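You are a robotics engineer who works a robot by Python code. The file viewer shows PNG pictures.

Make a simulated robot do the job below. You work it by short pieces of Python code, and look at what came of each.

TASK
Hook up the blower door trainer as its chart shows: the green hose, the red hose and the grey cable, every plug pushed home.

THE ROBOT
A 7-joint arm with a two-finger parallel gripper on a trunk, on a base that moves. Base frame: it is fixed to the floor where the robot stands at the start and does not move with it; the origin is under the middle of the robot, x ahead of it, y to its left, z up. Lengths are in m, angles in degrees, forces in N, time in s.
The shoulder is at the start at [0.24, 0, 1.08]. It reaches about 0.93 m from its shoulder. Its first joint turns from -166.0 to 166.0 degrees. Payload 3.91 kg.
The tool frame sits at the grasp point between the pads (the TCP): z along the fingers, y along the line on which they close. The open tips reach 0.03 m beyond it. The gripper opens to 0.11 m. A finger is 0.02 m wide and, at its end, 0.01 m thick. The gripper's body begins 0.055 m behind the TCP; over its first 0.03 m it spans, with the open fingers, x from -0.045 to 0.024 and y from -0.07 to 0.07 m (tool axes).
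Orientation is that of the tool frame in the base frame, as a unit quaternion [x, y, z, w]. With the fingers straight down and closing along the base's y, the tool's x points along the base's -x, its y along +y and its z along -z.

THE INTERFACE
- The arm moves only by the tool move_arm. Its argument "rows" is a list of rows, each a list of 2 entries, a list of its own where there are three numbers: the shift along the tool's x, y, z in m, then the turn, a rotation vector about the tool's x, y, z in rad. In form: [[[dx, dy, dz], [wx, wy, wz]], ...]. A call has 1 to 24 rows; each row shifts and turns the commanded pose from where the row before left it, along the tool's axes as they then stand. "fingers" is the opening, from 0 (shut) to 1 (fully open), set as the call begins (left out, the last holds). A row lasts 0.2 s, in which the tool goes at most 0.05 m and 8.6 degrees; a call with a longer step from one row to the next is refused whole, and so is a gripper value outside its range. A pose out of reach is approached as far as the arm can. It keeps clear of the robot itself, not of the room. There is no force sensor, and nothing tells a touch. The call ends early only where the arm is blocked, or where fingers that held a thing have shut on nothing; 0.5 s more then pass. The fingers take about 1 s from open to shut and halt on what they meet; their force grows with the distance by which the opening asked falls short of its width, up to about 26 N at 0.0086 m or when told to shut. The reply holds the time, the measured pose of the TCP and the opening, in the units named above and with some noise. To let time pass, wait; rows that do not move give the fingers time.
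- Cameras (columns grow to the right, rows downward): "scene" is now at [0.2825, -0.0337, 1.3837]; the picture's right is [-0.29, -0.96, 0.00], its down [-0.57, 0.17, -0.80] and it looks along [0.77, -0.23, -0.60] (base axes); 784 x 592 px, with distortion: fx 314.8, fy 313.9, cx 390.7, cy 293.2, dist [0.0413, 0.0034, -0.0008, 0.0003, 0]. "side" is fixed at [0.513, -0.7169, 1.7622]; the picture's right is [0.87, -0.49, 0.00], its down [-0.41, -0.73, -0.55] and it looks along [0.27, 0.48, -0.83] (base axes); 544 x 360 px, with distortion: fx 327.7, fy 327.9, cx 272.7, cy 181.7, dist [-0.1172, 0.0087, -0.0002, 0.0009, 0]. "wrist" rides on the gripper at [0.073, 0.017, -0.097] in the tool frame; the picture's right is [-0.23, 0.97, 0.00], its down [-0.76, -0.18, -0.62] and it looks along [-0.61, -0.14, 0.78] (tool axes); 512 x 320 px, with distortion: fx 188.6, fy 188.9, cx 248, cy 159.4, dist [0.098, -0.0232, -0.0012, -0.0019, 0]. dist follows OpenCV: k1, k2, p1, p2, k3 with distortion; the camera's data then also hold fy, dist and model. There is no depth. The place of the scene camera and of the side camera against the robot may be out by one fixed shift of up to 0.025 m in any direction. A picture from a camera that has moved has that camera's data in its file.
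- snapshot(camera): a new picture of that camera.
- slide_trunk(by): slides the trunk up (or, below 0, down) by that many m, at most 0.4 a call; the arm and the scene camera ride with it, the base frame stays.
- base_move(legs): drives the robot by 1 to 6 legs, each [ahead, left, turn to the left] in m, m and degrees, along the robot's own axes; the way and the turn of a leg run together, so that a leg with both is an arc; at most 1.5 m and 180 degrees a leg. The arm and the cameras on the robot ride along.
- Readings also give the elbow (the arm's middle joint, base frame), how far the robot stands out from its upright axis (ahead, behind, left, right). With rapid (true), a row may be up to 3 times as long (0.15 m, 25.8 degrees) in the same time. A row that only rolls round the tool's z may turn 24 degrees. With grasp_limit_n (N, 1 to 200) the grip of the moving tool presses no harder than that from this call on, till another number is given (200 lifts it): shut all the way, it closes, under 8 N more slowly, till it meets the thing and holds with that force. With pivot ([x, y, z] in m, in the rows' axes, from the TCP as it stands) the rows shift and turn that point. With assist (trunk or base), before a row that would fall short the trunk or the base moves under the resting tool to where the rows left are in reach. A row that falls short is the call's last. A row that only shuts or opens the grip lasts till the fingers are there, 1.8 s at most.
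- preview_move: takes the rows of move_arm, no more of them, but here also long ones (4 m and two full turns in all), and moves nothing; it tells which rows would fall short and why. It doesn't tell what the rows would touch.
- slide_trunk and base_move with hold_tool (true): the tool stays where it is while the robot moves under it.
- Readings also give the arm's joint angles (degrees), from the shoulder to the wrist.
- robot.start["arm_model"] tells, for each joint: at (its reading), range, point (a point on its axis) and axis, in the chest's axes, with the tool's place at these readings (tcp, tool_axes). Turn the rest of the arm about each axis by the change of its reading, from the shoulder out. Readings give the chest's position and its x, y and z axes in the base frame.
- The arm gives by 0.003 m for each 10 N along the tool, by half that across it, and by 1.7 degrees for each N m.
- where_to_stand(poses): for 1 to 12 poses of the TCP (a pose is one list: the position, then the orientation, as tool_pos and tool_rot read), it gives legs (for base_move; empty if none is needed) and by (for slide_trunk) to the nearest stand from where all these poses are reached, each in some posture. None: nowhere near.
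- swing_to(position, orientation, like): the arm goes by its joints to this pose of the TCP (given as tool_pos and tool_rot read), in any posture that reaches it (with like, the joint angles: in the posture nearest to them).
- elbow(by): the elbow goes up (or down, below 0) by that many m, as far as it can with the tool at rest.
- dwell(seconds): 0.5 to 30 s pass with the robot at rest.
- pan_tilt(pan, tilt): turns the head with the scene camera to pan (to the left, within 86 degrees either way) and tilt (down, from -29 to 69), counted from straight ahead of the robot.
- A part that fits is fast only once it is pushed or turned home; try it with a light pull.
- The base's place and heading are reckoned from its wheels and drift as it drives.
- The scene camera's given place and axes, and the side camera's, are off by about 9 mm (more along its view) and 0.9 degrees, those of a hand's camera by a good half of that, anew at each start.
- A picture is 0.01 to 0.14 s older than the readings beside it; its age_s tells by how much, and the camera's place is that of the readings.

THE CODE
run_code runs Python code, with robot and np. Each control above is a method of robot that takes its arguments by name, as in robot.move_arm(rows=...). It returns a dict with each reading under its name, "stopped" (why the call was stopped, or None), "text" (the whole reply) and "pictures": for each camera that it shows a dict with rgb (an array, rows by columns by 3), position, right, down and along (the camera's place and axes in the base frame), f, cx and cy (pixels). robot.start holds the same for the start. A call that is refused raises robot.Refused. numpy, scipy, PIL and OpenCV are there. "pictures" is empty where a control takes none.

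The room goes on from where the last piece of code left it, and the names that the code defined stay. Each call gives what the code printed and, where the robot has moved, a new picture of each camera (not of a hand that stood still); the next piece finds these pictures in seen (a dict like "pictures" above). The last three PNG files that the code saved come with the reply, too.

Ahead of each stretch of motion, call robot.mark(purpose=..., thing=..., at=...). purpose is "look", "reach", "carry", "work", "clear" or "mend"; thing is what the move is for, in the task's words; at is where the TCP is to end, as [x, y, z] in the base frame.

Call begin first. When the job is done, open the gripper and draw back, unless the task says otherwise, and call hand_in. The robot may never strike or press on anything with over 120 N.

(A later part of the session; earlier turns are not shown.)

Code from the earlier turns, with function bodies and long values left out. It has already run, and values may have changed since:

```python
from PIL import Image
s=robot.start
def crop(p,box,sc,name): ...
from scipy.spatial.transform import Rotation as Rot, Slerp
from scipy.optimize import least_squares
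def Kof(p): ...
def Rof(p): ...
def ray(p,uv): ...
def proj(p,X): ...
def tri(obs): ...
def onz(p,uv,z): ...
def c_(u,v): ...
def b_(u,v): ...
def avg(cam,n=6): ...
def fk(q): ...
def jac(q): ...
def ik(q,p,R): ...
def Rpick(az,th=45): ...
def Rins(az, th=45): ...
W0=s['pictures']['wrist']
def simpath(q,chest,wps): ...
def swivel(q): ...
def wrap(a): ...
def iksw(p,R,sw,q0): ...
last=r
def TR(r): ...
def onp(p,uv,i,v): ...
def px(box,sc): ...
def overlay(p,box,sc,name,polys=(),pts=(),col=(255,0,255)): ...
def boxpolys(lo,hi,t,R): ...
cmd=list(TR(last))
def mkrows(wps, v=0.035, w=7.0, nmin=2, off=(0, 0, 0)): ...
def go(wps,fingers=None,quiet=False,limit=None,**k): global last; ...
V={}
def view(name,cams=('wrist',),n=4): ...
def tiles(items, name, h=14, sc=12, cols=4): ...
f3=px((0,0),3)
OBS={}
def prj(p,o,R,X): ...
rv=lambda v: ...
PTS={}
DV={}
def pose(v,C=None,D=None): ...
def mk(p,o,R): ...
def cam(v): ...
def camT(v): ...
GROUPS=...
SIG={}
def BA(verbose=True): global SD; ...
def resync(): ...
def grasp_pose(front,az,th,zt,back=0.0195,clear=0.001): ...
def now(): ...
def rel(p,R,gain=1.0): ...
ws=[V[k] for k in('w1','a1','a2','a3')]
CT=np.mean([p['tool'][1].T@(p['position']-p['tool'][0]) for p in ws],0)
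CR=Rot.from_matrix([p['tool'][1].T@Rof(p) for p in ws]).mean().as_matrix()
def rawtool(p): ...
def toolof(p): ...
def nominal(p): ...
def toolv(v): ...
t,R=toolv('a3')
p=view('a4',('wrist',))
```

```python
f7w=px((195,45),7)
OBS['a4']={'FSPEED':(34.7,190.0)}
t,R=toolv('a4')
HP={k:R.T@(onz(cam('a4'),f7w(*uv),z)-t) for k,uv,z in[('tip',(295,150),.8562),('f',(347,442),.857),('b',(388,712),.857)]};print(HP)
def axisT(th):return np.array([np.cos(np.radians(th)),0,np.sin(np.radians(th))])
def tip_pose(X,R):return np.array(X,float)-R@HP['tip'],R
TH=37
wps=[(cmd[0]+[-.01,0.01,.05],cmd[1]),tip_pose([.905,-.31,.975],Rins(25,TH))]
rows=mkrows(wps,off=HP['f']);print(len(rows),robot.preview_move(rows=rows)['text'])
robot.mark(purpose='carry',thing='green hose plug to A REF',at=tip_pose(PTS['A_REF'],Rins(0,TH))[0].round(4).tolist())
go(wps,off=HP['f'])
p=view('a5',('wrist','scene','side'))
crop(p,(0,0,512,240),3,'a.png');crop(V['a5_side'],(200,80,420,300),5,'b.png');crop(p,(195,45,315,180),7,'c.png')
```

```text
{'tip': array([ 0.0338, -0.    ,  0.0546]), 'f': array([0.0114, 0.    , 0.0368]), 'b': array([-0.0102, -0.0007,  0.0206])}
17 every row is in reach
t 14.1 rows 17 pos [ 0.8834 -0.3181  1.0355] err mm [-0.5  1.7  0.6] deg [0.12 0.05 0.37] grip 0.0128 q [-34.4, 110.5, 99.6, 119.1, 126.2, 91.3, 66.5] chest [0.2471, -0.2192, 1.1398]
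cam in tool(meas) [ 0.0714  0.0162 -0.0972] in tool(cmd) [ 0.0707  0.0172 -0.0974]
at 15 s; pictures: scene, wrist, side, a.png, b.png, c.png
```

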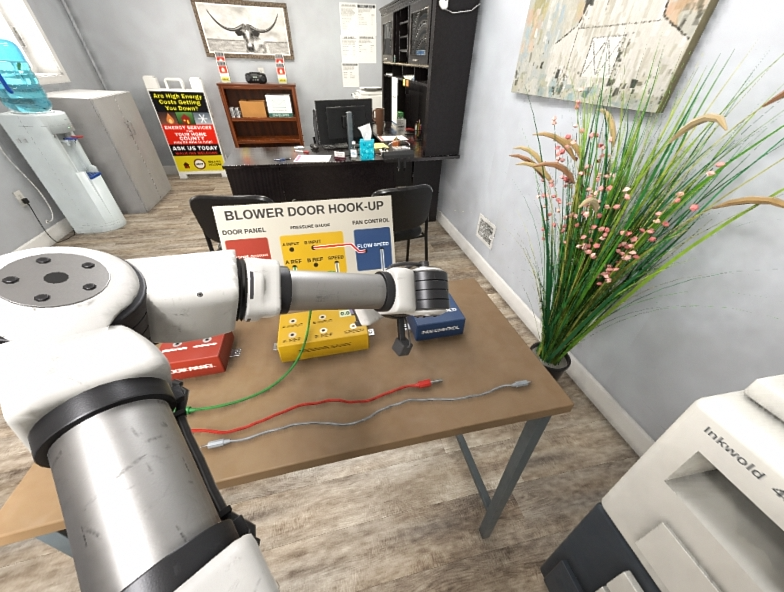

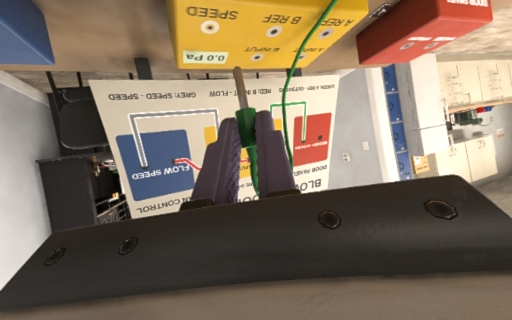

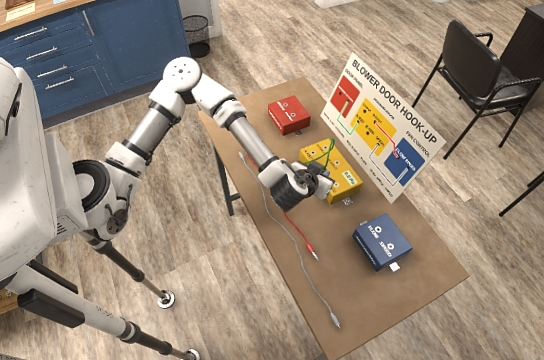

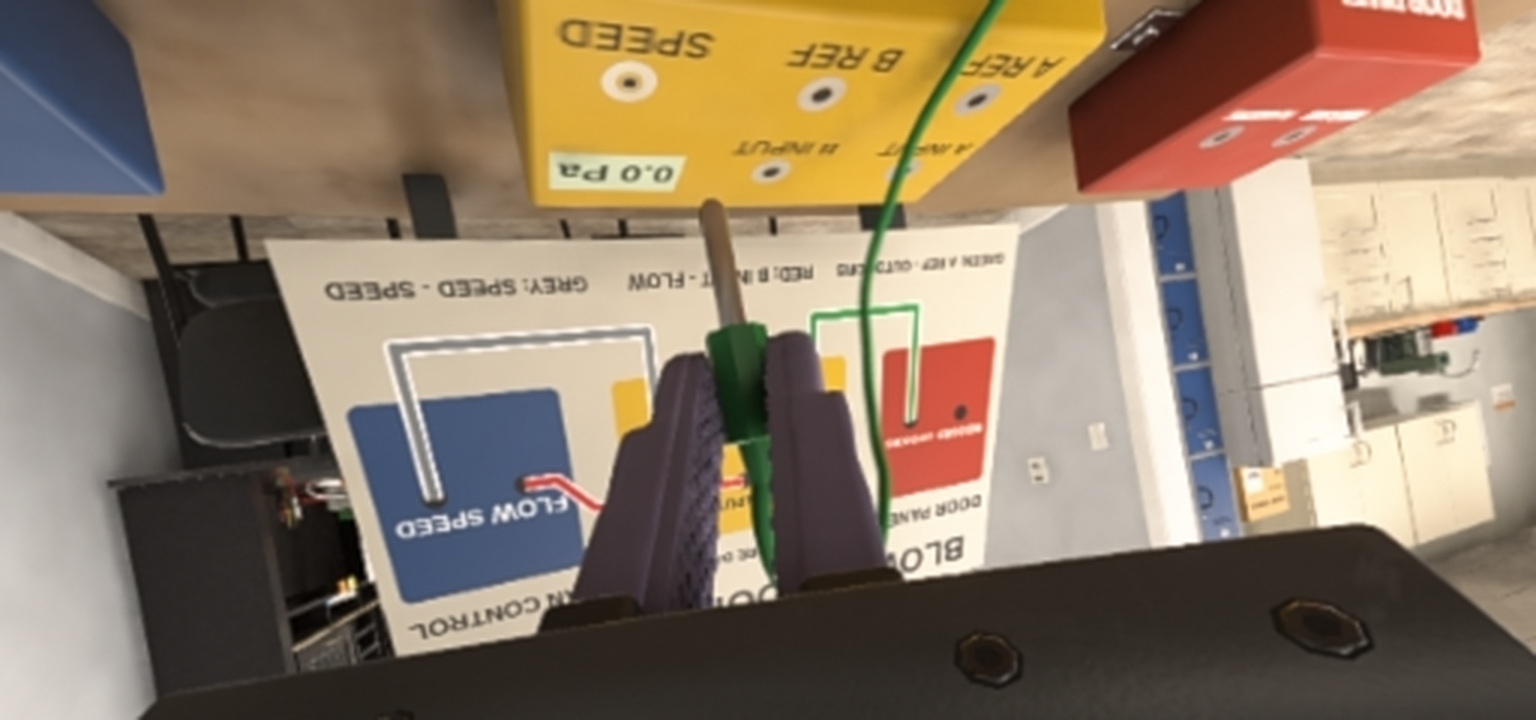

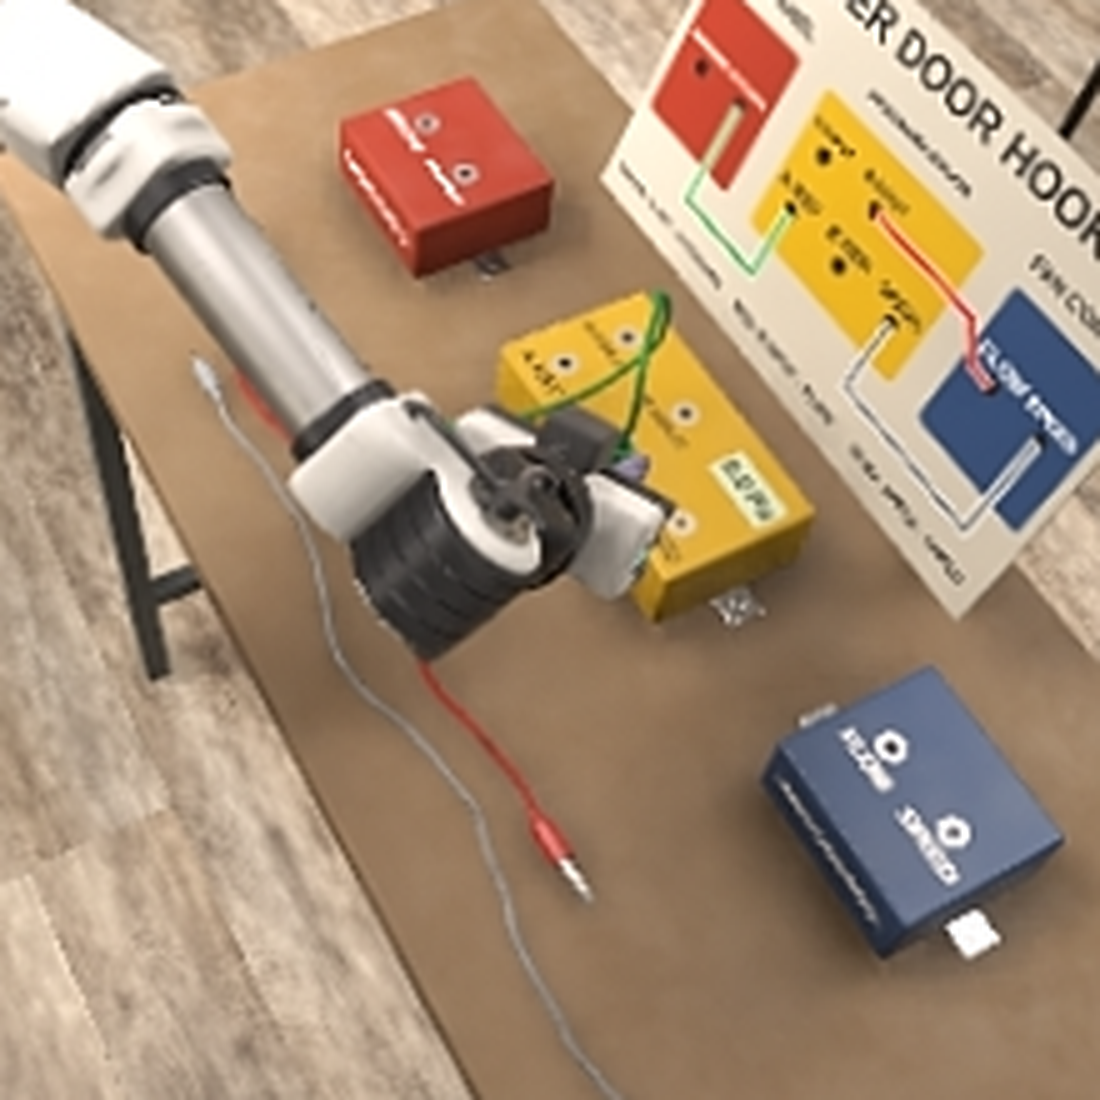

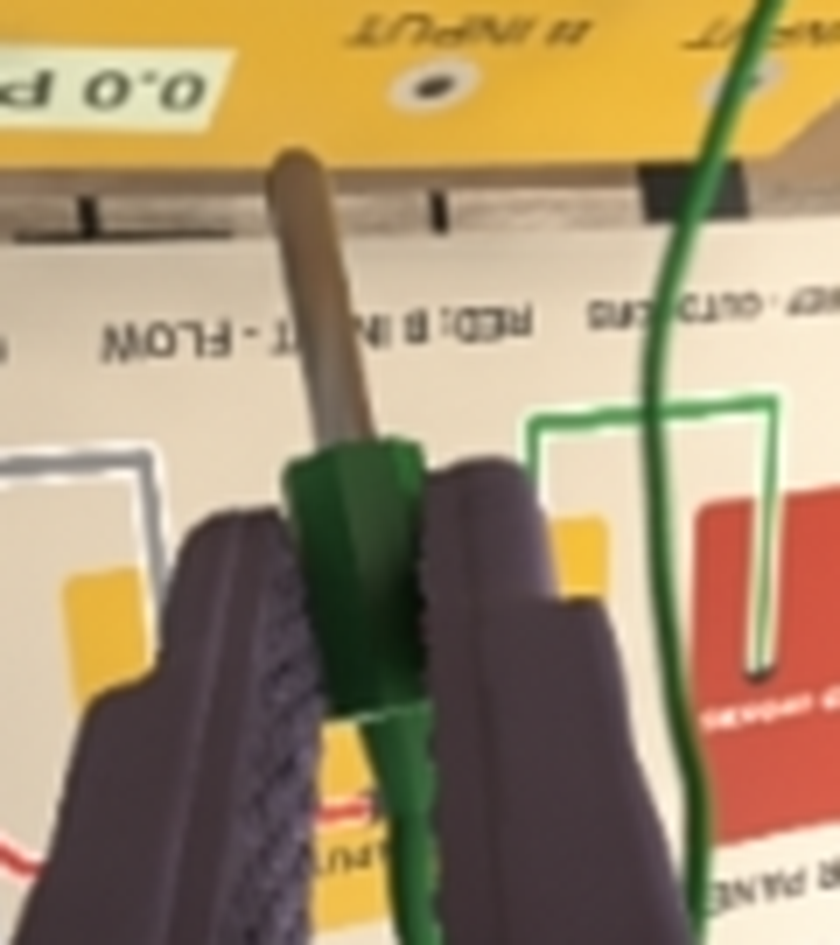

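```python
from scipy.ndimage import map_coordinates, gaussian_filter
def samp(p,uv):
    im=p['rgb'].astype(float);return np.stack([map_coordinates(im[...,c],[uv[:,1],uv[:,0]],order=1,mode='nearest') for c in range(3)],1)
def sockfit(v,k,uv0=None,rmax=.0105,mask=None):
    p=cam(v);o,R=pose(v);z=PTS[k][2];X0=PTS[k] if uv0 is None else onz(p,uv0,z)
    g=np.mgrid[-rmax:rmax:51j,-rmax:rmax:51j].reshape(2,-1).T;g=g[(np.hypot(*g.T)<rmax)&(g[:,0]>0)];g=np.c_[g,np.zeros(len(g))]
    if mask is not None:g=g[~(mask(prj(p,o,R,X0+g))|mask(prj(p,o,R,X0-g)))]
    def f(x):
        X=X0+[x[0]*1e-3,x[1]*1e-3,0];return (samp(p,prj(p,o,R,X+g))-samp(p,prj(p,o,R,X-g))).ravel()
    r=least_squares(f,[0.01,0.01],loss='soft_l1',f_scale=8,diff_step=None,jac=lambda x:np.stack([(f(x+d)-f(x-d))/.2 for d in np.eye(2)*.1],1))
    return tuple(prj(p,o,R,X0+[r.x[0]*1e-3,r.x[1]*1e-3,0])[0])
OBS['a5']={k:sockfit('a5',k,f3(*uv)) for k,uv in {'SPEED':(630,82),'B_REF':(822,95),'A_REF':(978,100),'B_IN':(770,172)}.items()}
OBS['a5'].update({'OUTDOOR':f3(1221,138),'INDOOR':f3(1294,135),'cBL':f3(1019,225)})
for v in('a1','a2','a3','a4'):
    uv=sockfit(v,'FSPEED',OBS[v]['FSPEED'],rmax=.010);print(v,np.array(uv),OBS[v]['FSPEED']);OBS[v]['FSPEED']=uv
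for k,uv in OBS['a5'].items():print(k,np.array(uv)-proj(cam('a5'),PTS[k])[0])
for v in OBS:
    for k in('FSPEED','SPEED','B_REF','A_REF','B_IN'):
        if V[v]['cam']=='wrist':SIG[v,k]=.2
BA()
def show(ks):
    for k in ks:print(k,PTS[k],(SD[2][k]*1e3).round(1))
show(['NR','gRtip','gRf','FSPEED','A_REF','B_IN','SPEED','OUTDOOR'])
for v in DV:print(v,DV[v]*1e3)
tiles([(V['a5'],uv,k) for k,uv in OBS['a5'].items()],'b.png',h=13,sc=12)
crop(V['a3'],(15,163,67,215),14,'a.png')
```

```text
a1 [132.0201 186.895 ] (132.2, 186.9)
a2 [ 87.3891 181.0239] (87.3, 181.0)
a3 [ 40.9699 188.776 ] (41.0, 188.7)
a4 [ 34.5787 190.0573] (34.7, 190.0)
SPEED [-0.0315  1.6937]
B_REF [-0.9829  2.1066]
A_REF [-1.1375  1.7994]
B_IN [-0.3514  1.7122]
OUTDOOR [-1.0316  2.0323]
INDOOR [-0.79    1.2815]
cBL [-1.6259  1.2628]
a1 rms 0.12 {}
w1 rms 0.20 {}
a1_scene rms 0.25 {}
s3 rms 0.14 {}
s0 rms 0.23 {}
d rms 0.22 {}
a2 rms 0.09 {}
a3 rms 0.09 {}
a4 rms 0.05 {}
a5 rms 0.11 {}
wrist [ 0.6  2.2 12.8 -1.1 -5.2 -2.8] +- [0.3 0.4 0.7 2.1 1.7 1.9]
scene [-17.4   6.1   7.2  -3.1  -2.8 -16. ] +- [2.1 2.3 2.  2.8 2.4 1.5]
side [-3.1 -6.3  3.9 13.  -0.8 -2.8] +- [4.1 4.2 2.8 3.7 3.9 2.6]
odo [-1.7  0.5  3.5] +- [0.8 1.5 1.3]
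fing [-0.3  0.7 -0.2] +- [0.2 0.2 0.5]
NR [ 0.6744 -0.7203  0.8481] [0.8 0.9 1.2]
gRtip [ 0.8796 -0.6206  0.8572] [0.4 0.6 1.2]
gRf [ 0.8787 -0.5915  0.8576] [0.4 0.5 1.2]
FSPEED [ 0.9842 -0.558   0.904 ] [1.1 0.5 1.2]
A_REF [ 0.9773 -0.1632  0.9062] [1.5 1.4 1.1]
B_IN [ 1.0232 -0.238   0.9062] [1.7 0.9 1.1]
SPEED [ 0.9699 -0.3073  0.9061] [1.4 0.6 1.1]
OUTDOOR [1.0124 0.0235 0.9064] [1.7 1.9 1.1]
a1 [-0.3738 -0.4915 -0.0378 -0.5118  0.5573 -0.7683]
w1 [ 0.1137 -0.1316  0.0903 -0.4336 -0.5729 -0.3305]
a2 [-0.0512 -0.2574  0.0707 -0.1774 -0.0003 -0.1422]
a3 [ 0.4654  0.1809  0.0985  0.1555 -0.3959  0.1093]
a4 [-0.0792  0.7674 -0.1032  0.2988  0.1198  0.429 ]
a5 [-0.0539  0.0405 -0.1092 -0.1547  0.2628  0.0933]
at 15 s; pictures: b.png, a.png
```

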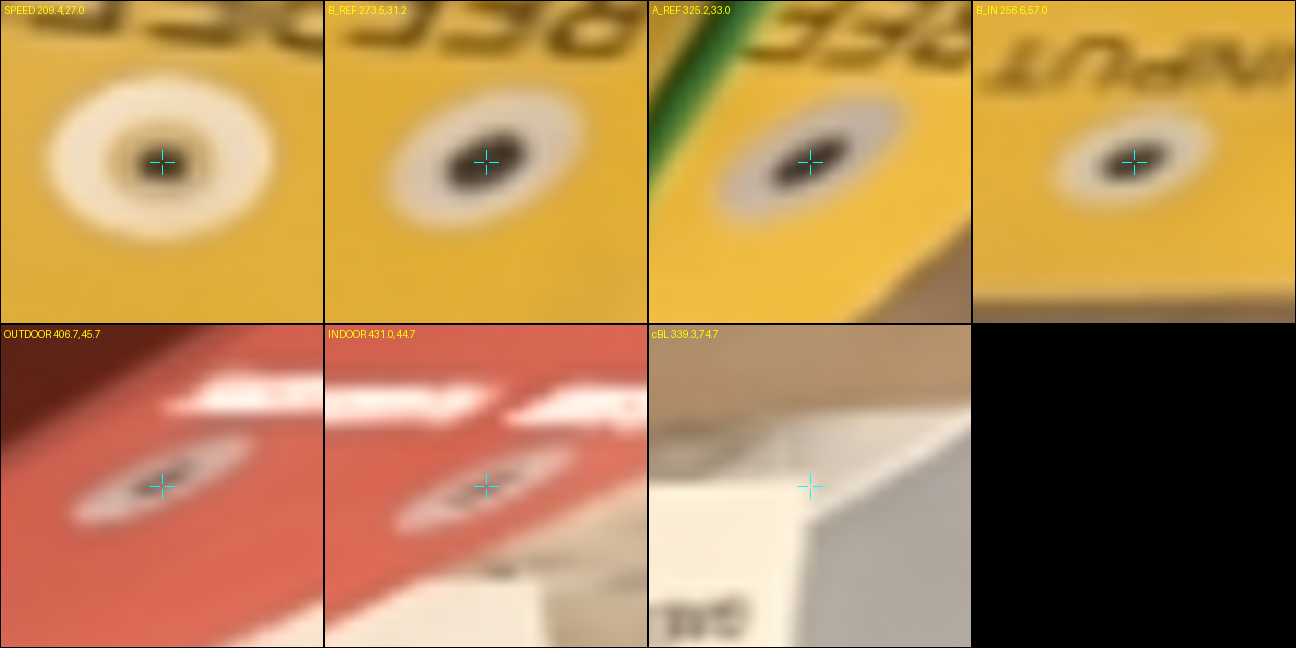

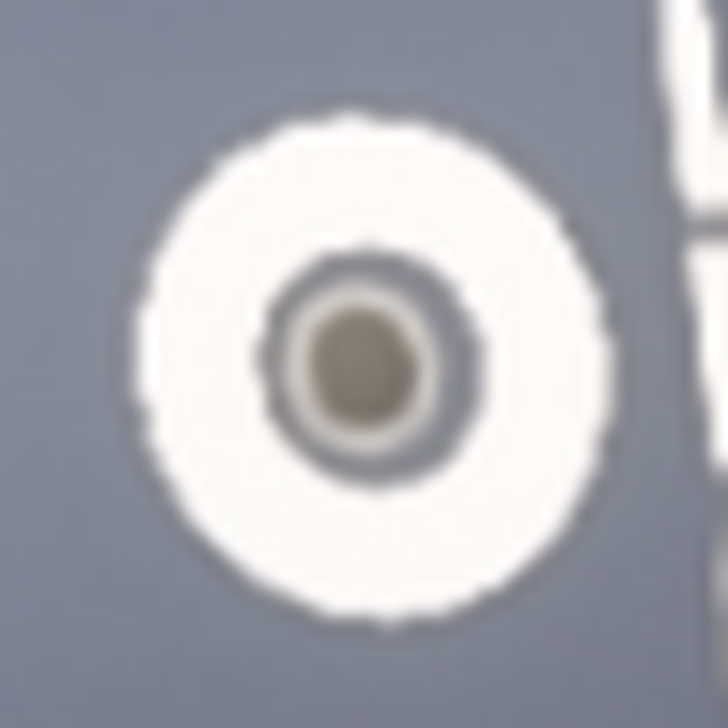

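```python
X=PTS['A_REF']
wps=[tip_pose(X+[-.012,-.02,.04],Rins(5,TH)),tip_pose(X+[0,0,.010],Rins(0,TH))]
go(wps,off=HP['tip'],v=.028)
p=view('a6',('wrist','scene','side'))
crop(p,(0,0,512,240),3,'a.png');crop(V['a6_side'],(240,100,380,220),8,'b.png')
overlay(cam('a6'),(195,25,315,160),7,'c.png',pts=[X])
```

```text
t 17.5 rows 7 pos [ 0.953  -0.164   0.9756] err mm [-1.  -0.8 -0.4] deg [0.26 0.18 0.26] grip 0.0128 q [-61.5, 102.3, 104.3, 114.5, 140.2, 48.2, 99.4] chest [0.2471, -0.2191, 1.1393]
cam in tool(meas) [ 0.0709  0.0168 -0.0976] in tool(cmd) [ 0.0715  0.0155 -0.0985]
at 18 s; pictures: scene, wrist, side, a.png, b.png, c.png
```

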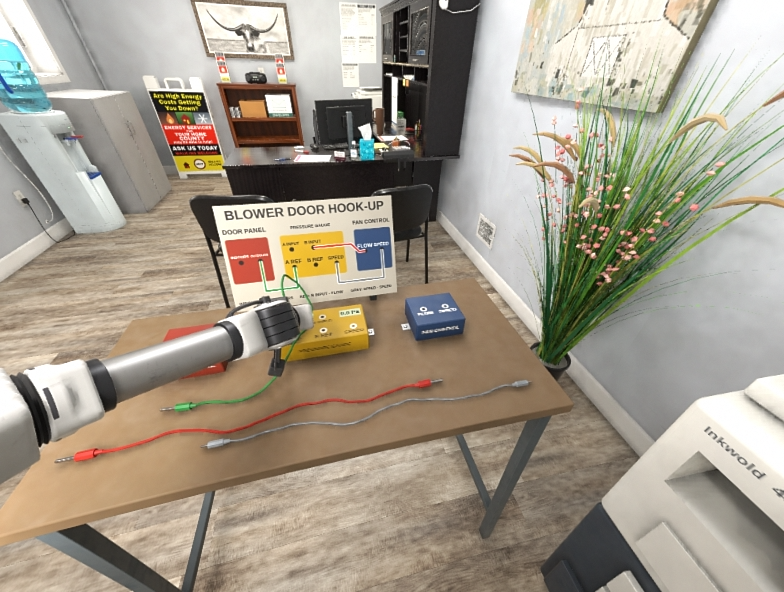

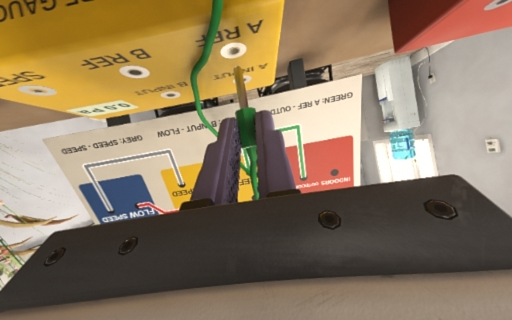

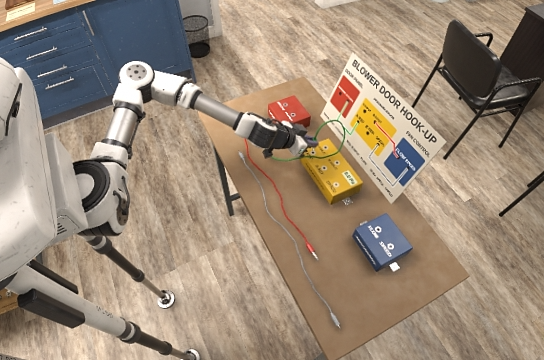

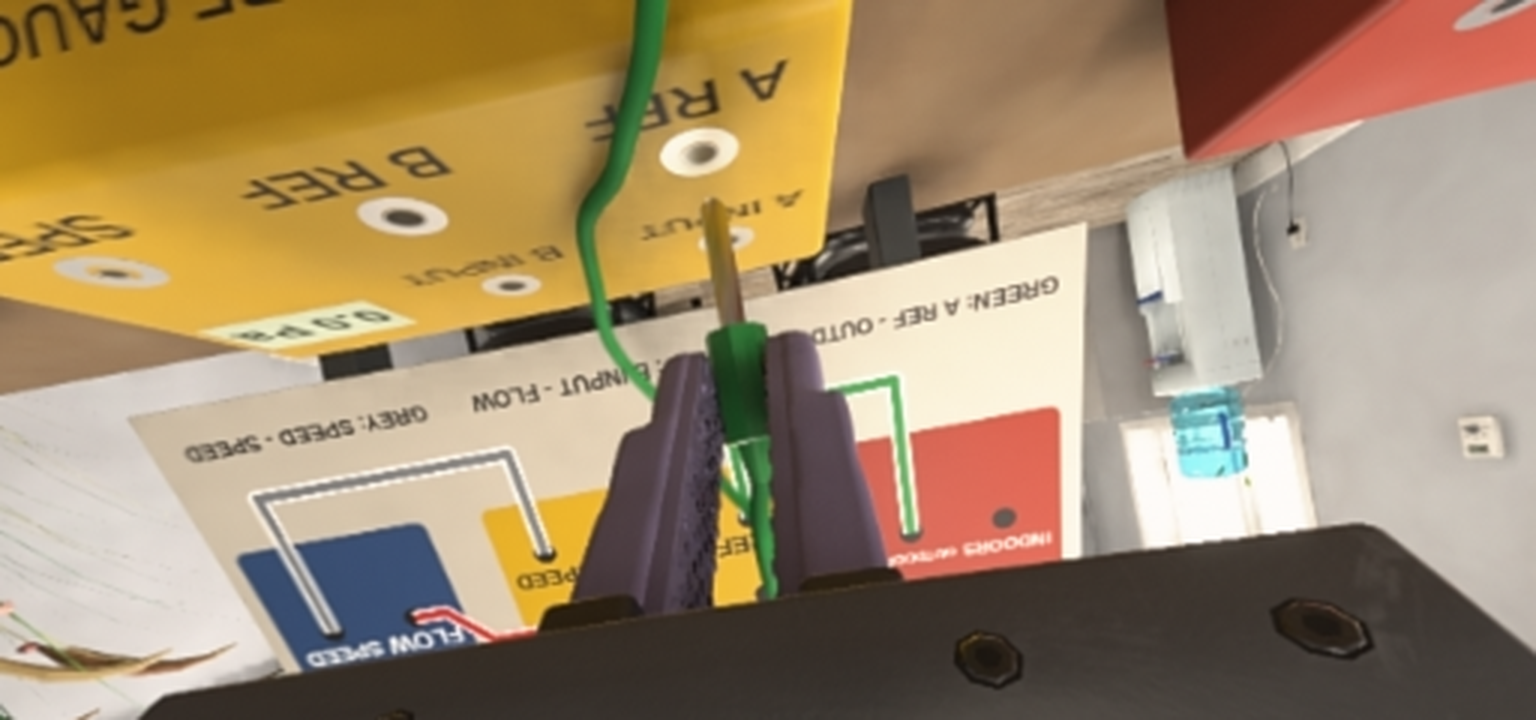

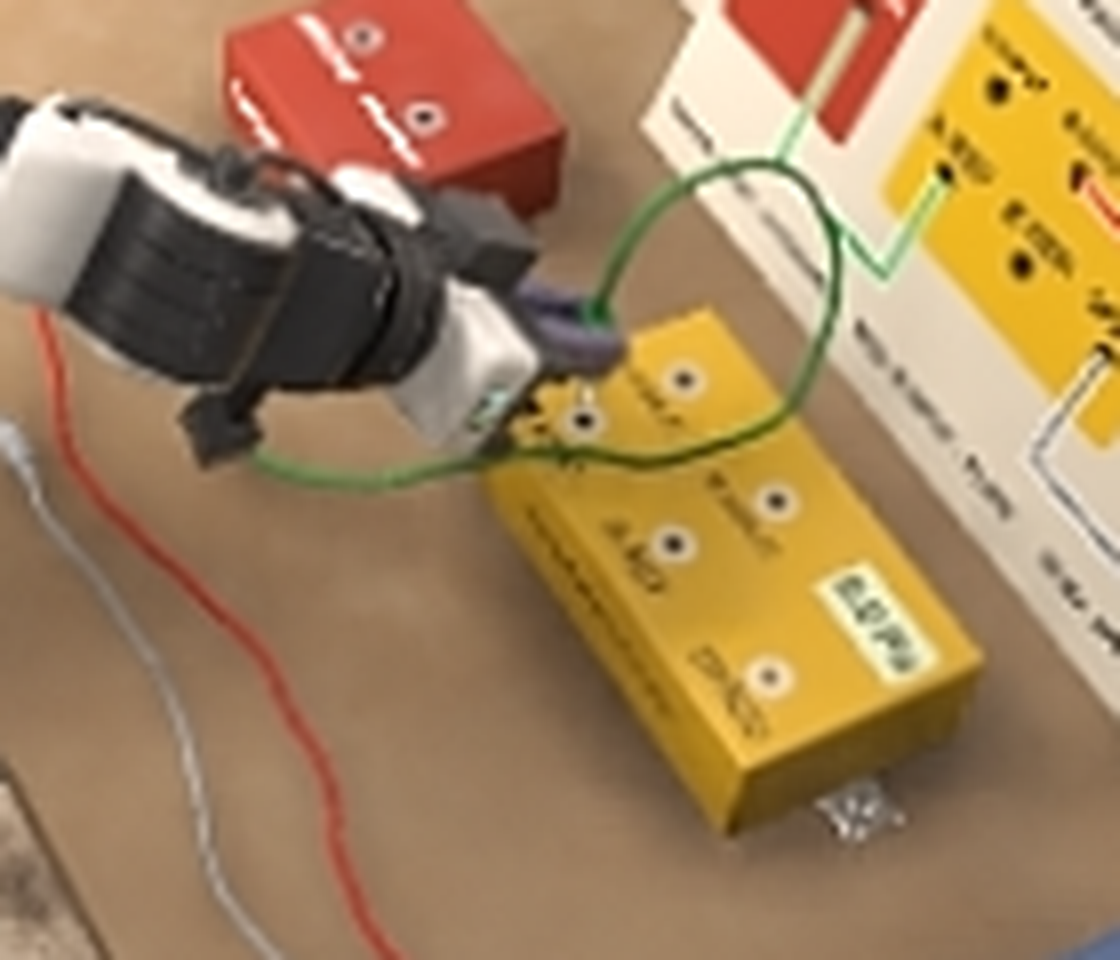

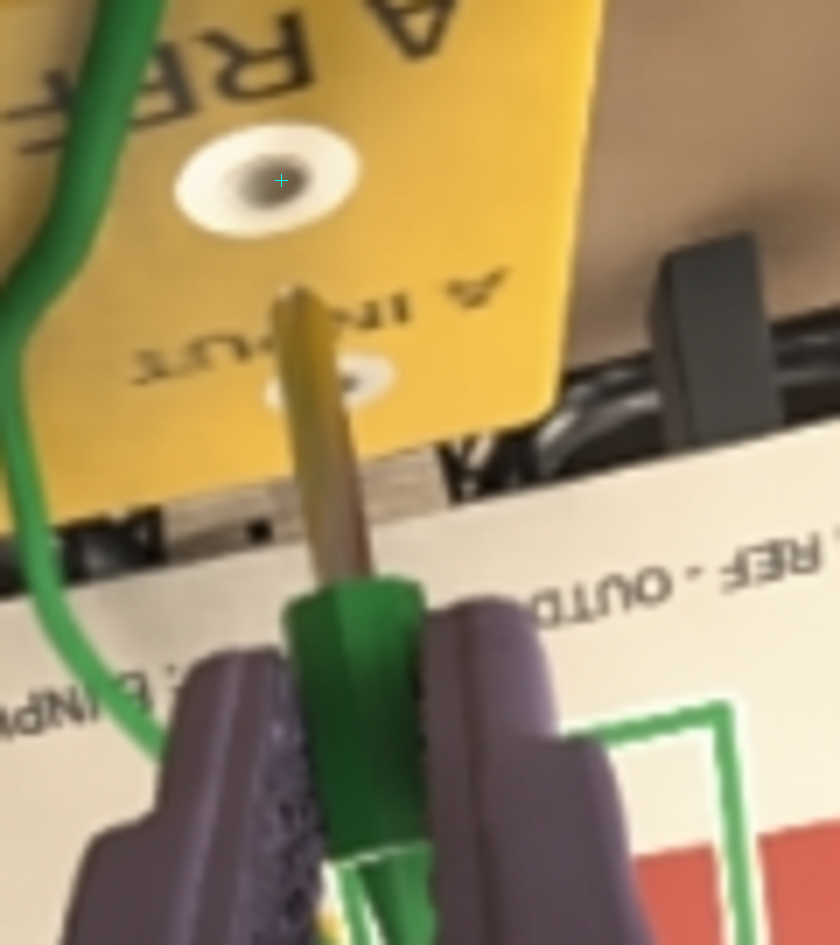

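```python
def refit_ct(verbose=True):
    global CT,CR,BW
    ws=[p for k,p in V.items() if p['cam']=='wrist']
    A=np.vstack([np.c_[p['tool'][1],np.eye(3)] for p in ws]+[np.c_[np.zeros((3,3)),np.eye(3)*.3]]);b=np.concatenate([p['position']-p['tool'][0] for p in ws]+[np.zeros(3)])
    x=np.linalg.lstsq(A,b,rcond=None)[0];CT,BW=x[:3],x[3:];CR=Rot.from_matrix([p['tool'][1].T@Rof(p) for p in ws]).mean().as_matrix()
    if verbose:print('CT',CT,'BW',BW,'res mm',(A@x-b)[:-3].reshape(-1,3).std(0)*1e3)
    for p in ws:p.pop('nom',None)
def rawtool(p):
    Rt=Rot.from_matrix(Rof(p)).as_matrix()@CR.T;return np.array(p['position'])-BW-Rt@CT,Rt
refit_ct()
OBS['a6']={k:sockfit('a6',k,f3(*uv)) for k,uv in {'SPEED':(113,273),'B_REF':(403,218),'A_REF':(700,153),'B_IN':(511,286)}.items()}
OBS['a6']['cBL']=f3(1088,223);OBS['a6']['cBR']=f3(127,415);OBS['a5']['cBR']=f3(264,240);OBS['d']['cBR']=b_(806,535)
def setsig():
    for v in OBS:
        for k in('FSPEED','SPEED','B_REF','A_REF','B_IN','A_IN','FLOW','OUTDOOR','INDOOR'):
            if V[v]['cam']=='wrist':SIG.setdefault((v,k),.2)
setsig();GROUPS.append((['A_REF','OUTDOOR','FSPEED'],.0006))
BA();show(['NR','gRtip','gRf','FSPEED','A_REF','B_REF','B_IN','SPEED','OUTDOOR'])
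t,R=toolv('a4')
HP={k:R.T@(onz(cam('a4'),f7w(*uv),z)-t) for k,uv,z in[('tip',(295,150),PTS['gRtip'][2]),('f',(347,442),PTS['gRtip'][2]),('b',(388,712),PTS['gRtip'][2])]};print(HP)
t,R=toolv('a6');T=t+R@HP['tip'];print('tip - socket',(T-PTS['A_REF'])*1e3,'axis',R@(HP['tip']-HP['b'])/np.linalg.norm(HP['tip']-HP['b']))
def circ(X,r):return [np.array(X)+[r*np.cos(a),r*np.sin(a),0] for a in np.linspace(0,2*np.pi,40)]
overlay(cam('a6'),(208,30,268,115),12,'a.png',polys=[circ(PTS['A_REF'],.0095),circ(PTS['A_REF'],.0035),[t+R@HP['b'],T]],pts=[PTS['A_REF'],T])
overlay(cam('a6_side'),(298,132,328,162),30,'b.png',polys=[circ(PTS['A_REF'],.0095),[t+R@HP['b'],T]],pts=[PTS['A_REF'],T])
```

```text
CT [ 0.0722  0.0166 -0.0962] BW [-0.0009 -0.      0.002 ] res mm [0.4847 0.5593 0.5514]
a1 rms 0.13 {}
w1 rms 0.20 {}
a1_scene rms 0.25 {}
s3 rms 0.18 {}
s0 rms 0.22 {}
d rms 0.22 {}
a2 rms 0.09 {}
a3 rms 0.08 {}
a4 rms 0.05 {}
a5 rms 0.14 {}
a6 rms 0.15 {}
wrist [ 1.2  2.2 10.4 -2.8 -5.3 -5.2] +- [0.3 0.4 0.6 1.8 1.5 1.5]
scene [-17.4   6.1   9.1  -3.8  -2.5 -17.4] +- [2.  2.2 1.3 2.7 2.2 1.4]
side [-1.9 -6.6  6.5 12.  -1.6 -3.4] +- [4.  4.1 2.1 3.6 3.8 2.5]
odo [-1.4 -0.   3.2] +- [0.7 1.4 1.3]
fing [-0.3  0.7 -0.2] +- [0.1 0.2 0.5]
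NR [ 0.675  -0.7202  0.8483] [0.7 0.8 1.1]
gRtip [ 0.8797 -0.6204  0.8574] [0.4 0.6 1. ]
gRf [ 0.8787 -0.5913  0.8578] [0.4 0.5 1.1]
FSPEED [ 0.9833 -0.5576  0.9049] [0.8 0.4 0.8]
A_REF [ 0.9769 -0.1641  0.9053] [0.8 0.4 0.5]
B_REF [ 0.9734 -0.2359  0.9052] [0.7 0.4 0.5]
B_IN [ 1.0232 -0.2385  0.9053] [0.8 0.4 0.5]
SPEED [ 0.97   -0.3077  0.905 ] [0.7 0.4 0.5]
OUTDOOR [1.0122 0.0225 0.9054] [1.3 1.1 0.7]
{'tip': array([0.0341, 0.0001, 0.0536]), 'f': array([0.0115, 0.0001, 0.0366]), 'b': array([-0.0102, -0.0007,  0.0204])}
tip - socket [-1.6373  0.76   11.0138] axis [-0.0044  0.0176 -0.9998]
at 18 s; pictures: a.png, b.png
```

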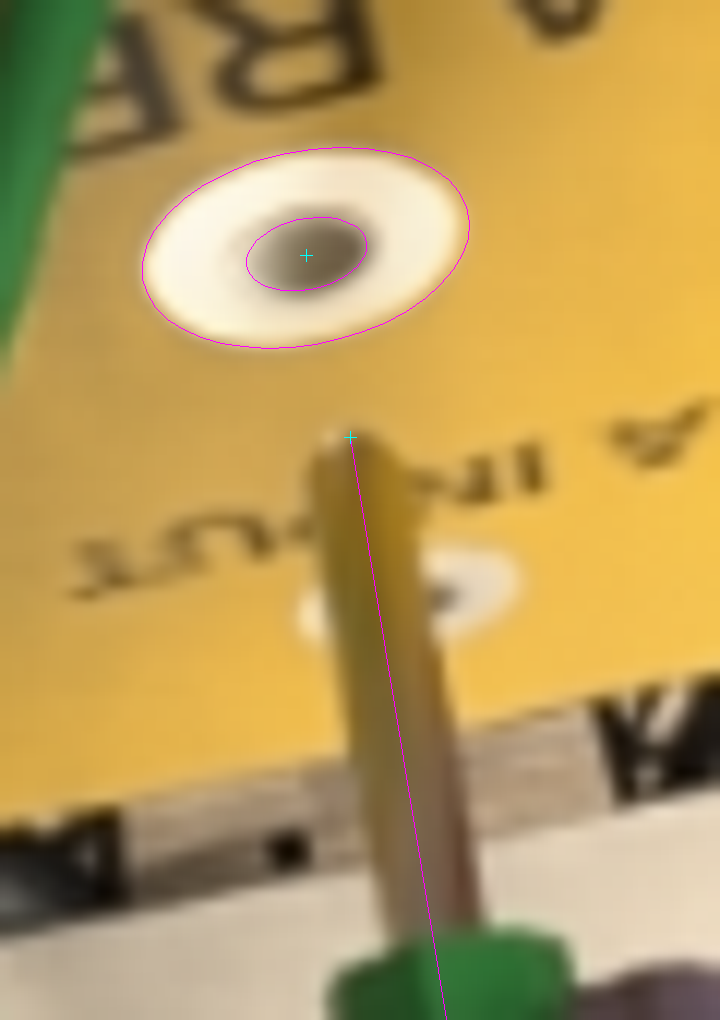

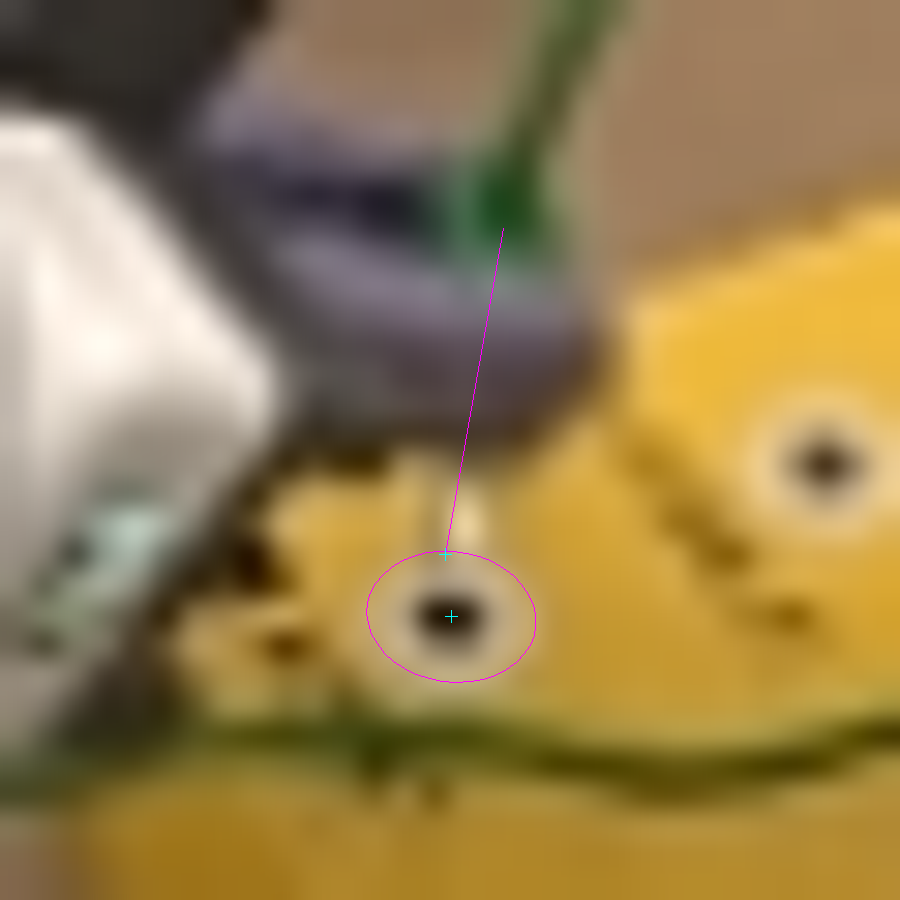

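```python
def nudge(d,**k):
    k.setdefault('v',.006);return go([(cmd[0]+np.array(d)*1e-3,cmd[1])],**k)
nudge([1.2,-.7,-9.0])
p=view('a7',('wrist','side'))
def pinmask(v,w=7):
    a,b=proj(camT(v),[HP['tip'],HP['b']])
    def m(uv):
        s_=np.clip((uv-a)@(b-a)/((b-a)@(b-a)),0.06,1);return np.linalg.norm(uv-a-s_[:,None]*(b-a),axis=1)<w
    return m
def addsocks(v,ks):
    OBS.setdefault(v,{})
    for k in ks:
        uv=sockfit(v,k,mask=pinmask(v));OBS[v][k]=sockfit(v,k,uv,mask=pinmask(v))
    setsig()
addsocks('a7',['SPEED','B_REF','A_REF','B_IN']);BA(False)
def report(v,k,side=True):
    t,R=toolv(v);T=t+R@HP['tip'];print(k,PTS[k],'tip - socket',(T-PTS[k])*1e3,'front',(t+R@HP['f']-PTS[k])*1e3,'axis',R@(HP['tip']-HP['b'])/np.linalg.norm(HP['tip']-HP['b']),'tool-cmd',(t-cmd[0])*1e3)
    a=overlay(cam(v),(195,40,295,160),8,None,polys=[circ(PTS[k],.0095)],pts=[PTS[k],T,t+R@HP['f'],t+R@HP['b']])
    out=Image.new('RGB',(1400,960));out.paste(a,(0,0))
    for j,c in enumerate(('side','scene')):
        if v+'_'+c in V:
            u=proj(cam(v+'_'+c),PTS[k])[0].round().astype(int);out.paste(overlay(cam(v+'_'+c),(u[0]-20,u[1]-22,u[0]+20,u[1]+10),15,None,pts=[PTS[k],T,t+R@HP['b']]),(800,480*j))
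    out.save('a.png');return (T-PTS[k])*1e3
e=report('a7','A_REF')
```

```text
t 18.6 rows 2 pos [ 0.9547 -0.1642  0.9684] err mm [-0.5 -0.3  1.4] deg [0.26 0.18 0.26] grip 0.0128 q [-61.1, 101.3, 105.0, 114.2, 141.5, 48.5, 98.9] chest [0.2471, -0.2192, 1.1393]
cam in tool(meas) [ 0.071   0.0169 -0.098 ] in tool(cmd) [ 0.0699  0.016  -0.0996]
A_REF [ 0.9774 -0.1637  0.9053] tip - socket [-0.7259 -0.3353  3.3854] front [-0.5804 -0.4624 31.6588] axis [-0.0052  0.0174 -0.9998] tool-cmd [-0.6357 -0.4945  1.1692]
at 19 s; pictures: scene, wrist, side, a.png
```

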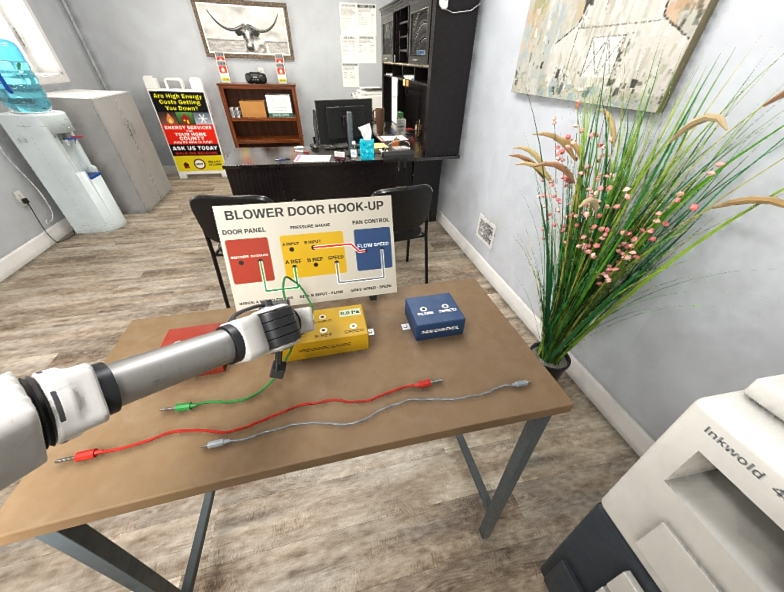

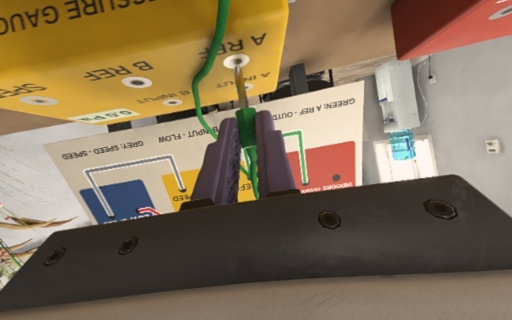

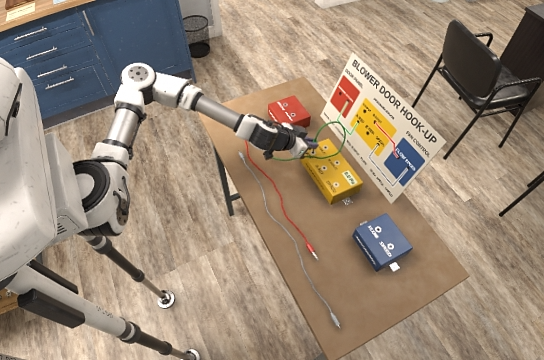

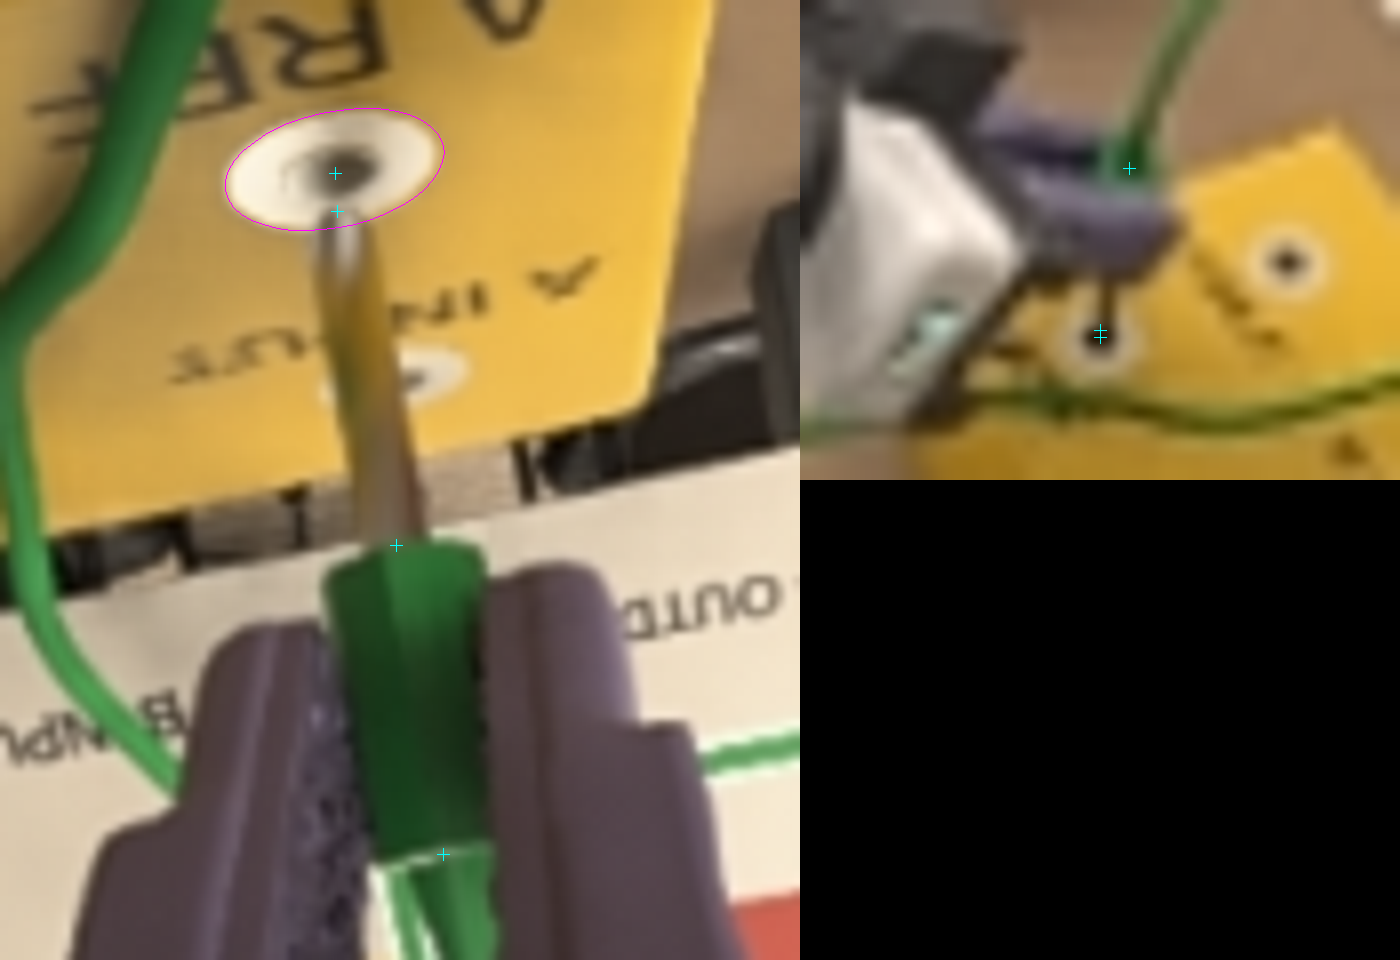

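```python
robot.mark(purpose='work',thing='push green hose plug home in A REF',at=(cmd[0]+[0,0,-.031]).round(4).tolist())
nudge([.2,.3,-9.0],v=.004)
p=view('a8',('wrist','side'))
addsocks('a8',['SPEED','B_REF','B_IN']);BA(False)
e=report('a8','A_REF')
```

```text
t 19.7 rows 3 pos [ 0.9554 -0.1647  0.9592] err mm [-0.  -1.1  1.2] deg [-0.05  0.02  0.1 ] grip 0.0128 q [-61.2, 100.1, 105.7, 114.0, 143.2, 48.1, 98.5] chest [0.2471, -0.2194, 1.1393]
cam in tool(meas) [ 0.0725  0.0189 -0.0978] in tool(cmd) [ 0.0716  0.0176 -0.0986]
A_REF [ 0.9775 -0.1636  0.9053] tip - socket [-0.4075  0.0666 -6.3716] front [-0.3319  0.0681 21.9023] axis [-0.0027  0.0129 -0.9999] tool-cmd [-0.5696  0.002   0.4035]
at 20 s; pictures: scene, wrist, side, a.png
```

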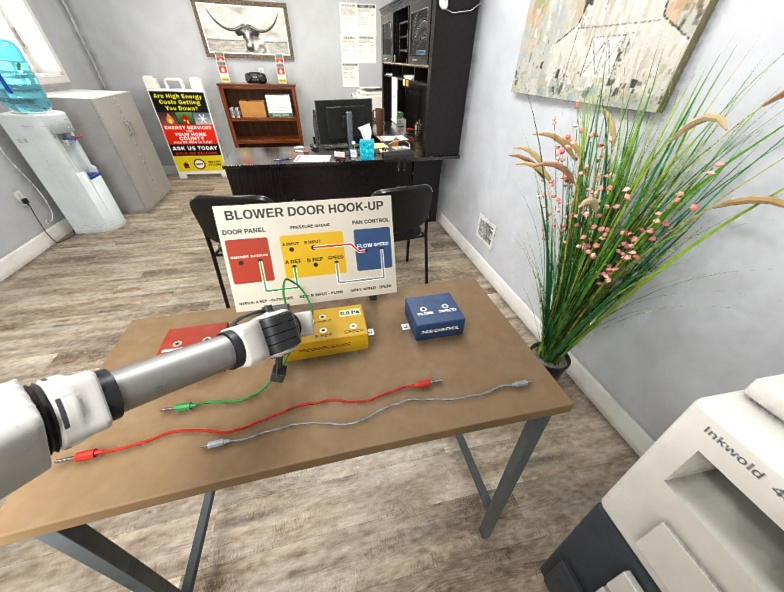

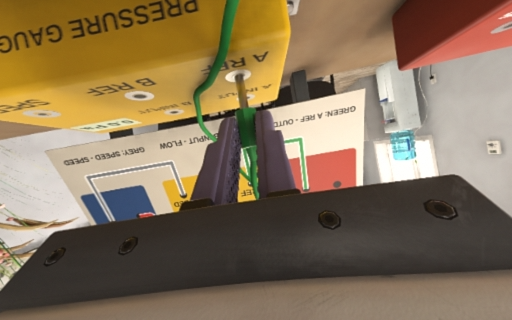

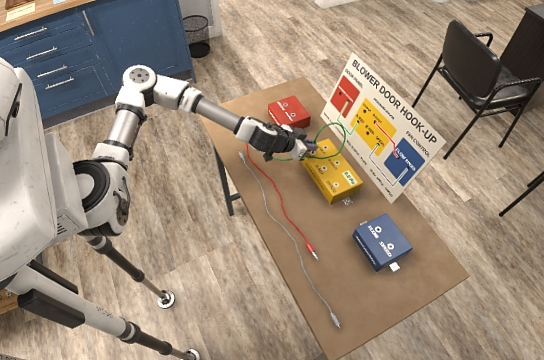

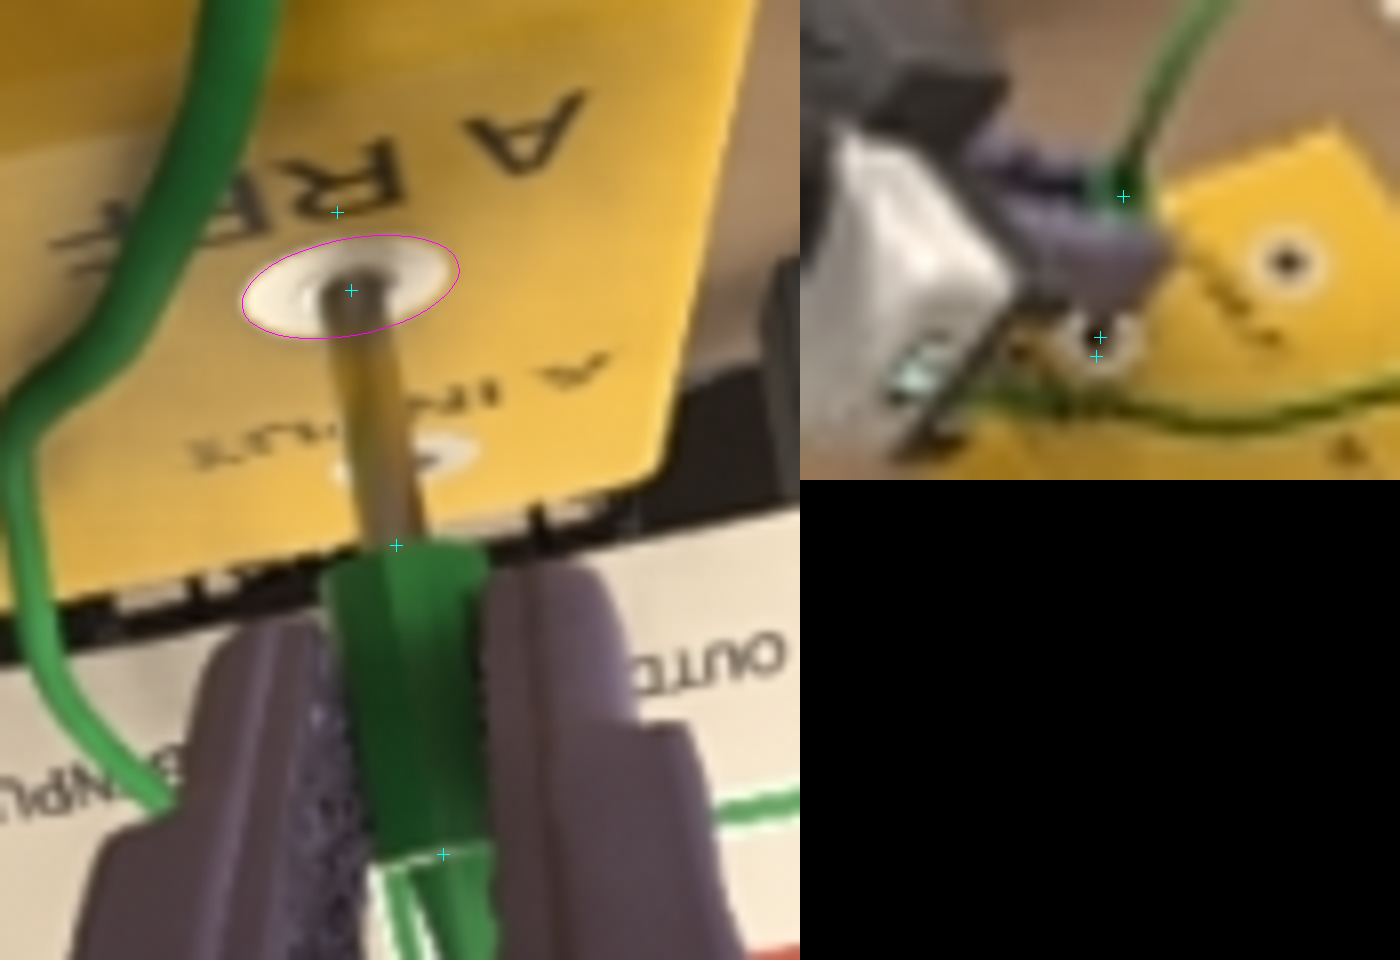

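```python
nudge([.4,0,-25.0],v=.005)
p=view('a9',('wrist','side'))
OBS['a9']={}
e=report('a9','A_REF')
crop(p,(0,0,512,240),3,'b.png')
```

```text
t 21.1 rows 6 pos [ 0.9538 -0.1636  0.9391] err mm [-2.   0.   6.1] deg [ 0.21 -0.59  0.1 ] grip 0.0128 q [-60.9, 97.4, 107.2, 113.6, 147.4, 48.2, 97.4] chest [0.2457, -0.2193, 1.1402]
cam in tool(meas) [ 0.0709  0.017  -0.098 ] in tool(cmd) [ 0.0682  0.0168 -0.1026]
A_REF [ 0.9775 -0.1636  0.9053] tip - socket [ -0.747    0.2344 -25.368 ] front [-0.9736  0.1389  2.905 ] axis [ 0.008   0.0163 -0.9998] tool-cmd [-1.9437  0.0031  6.1655]
at 21 s; pictures: scene, wrist, side, a.png, b.png
```

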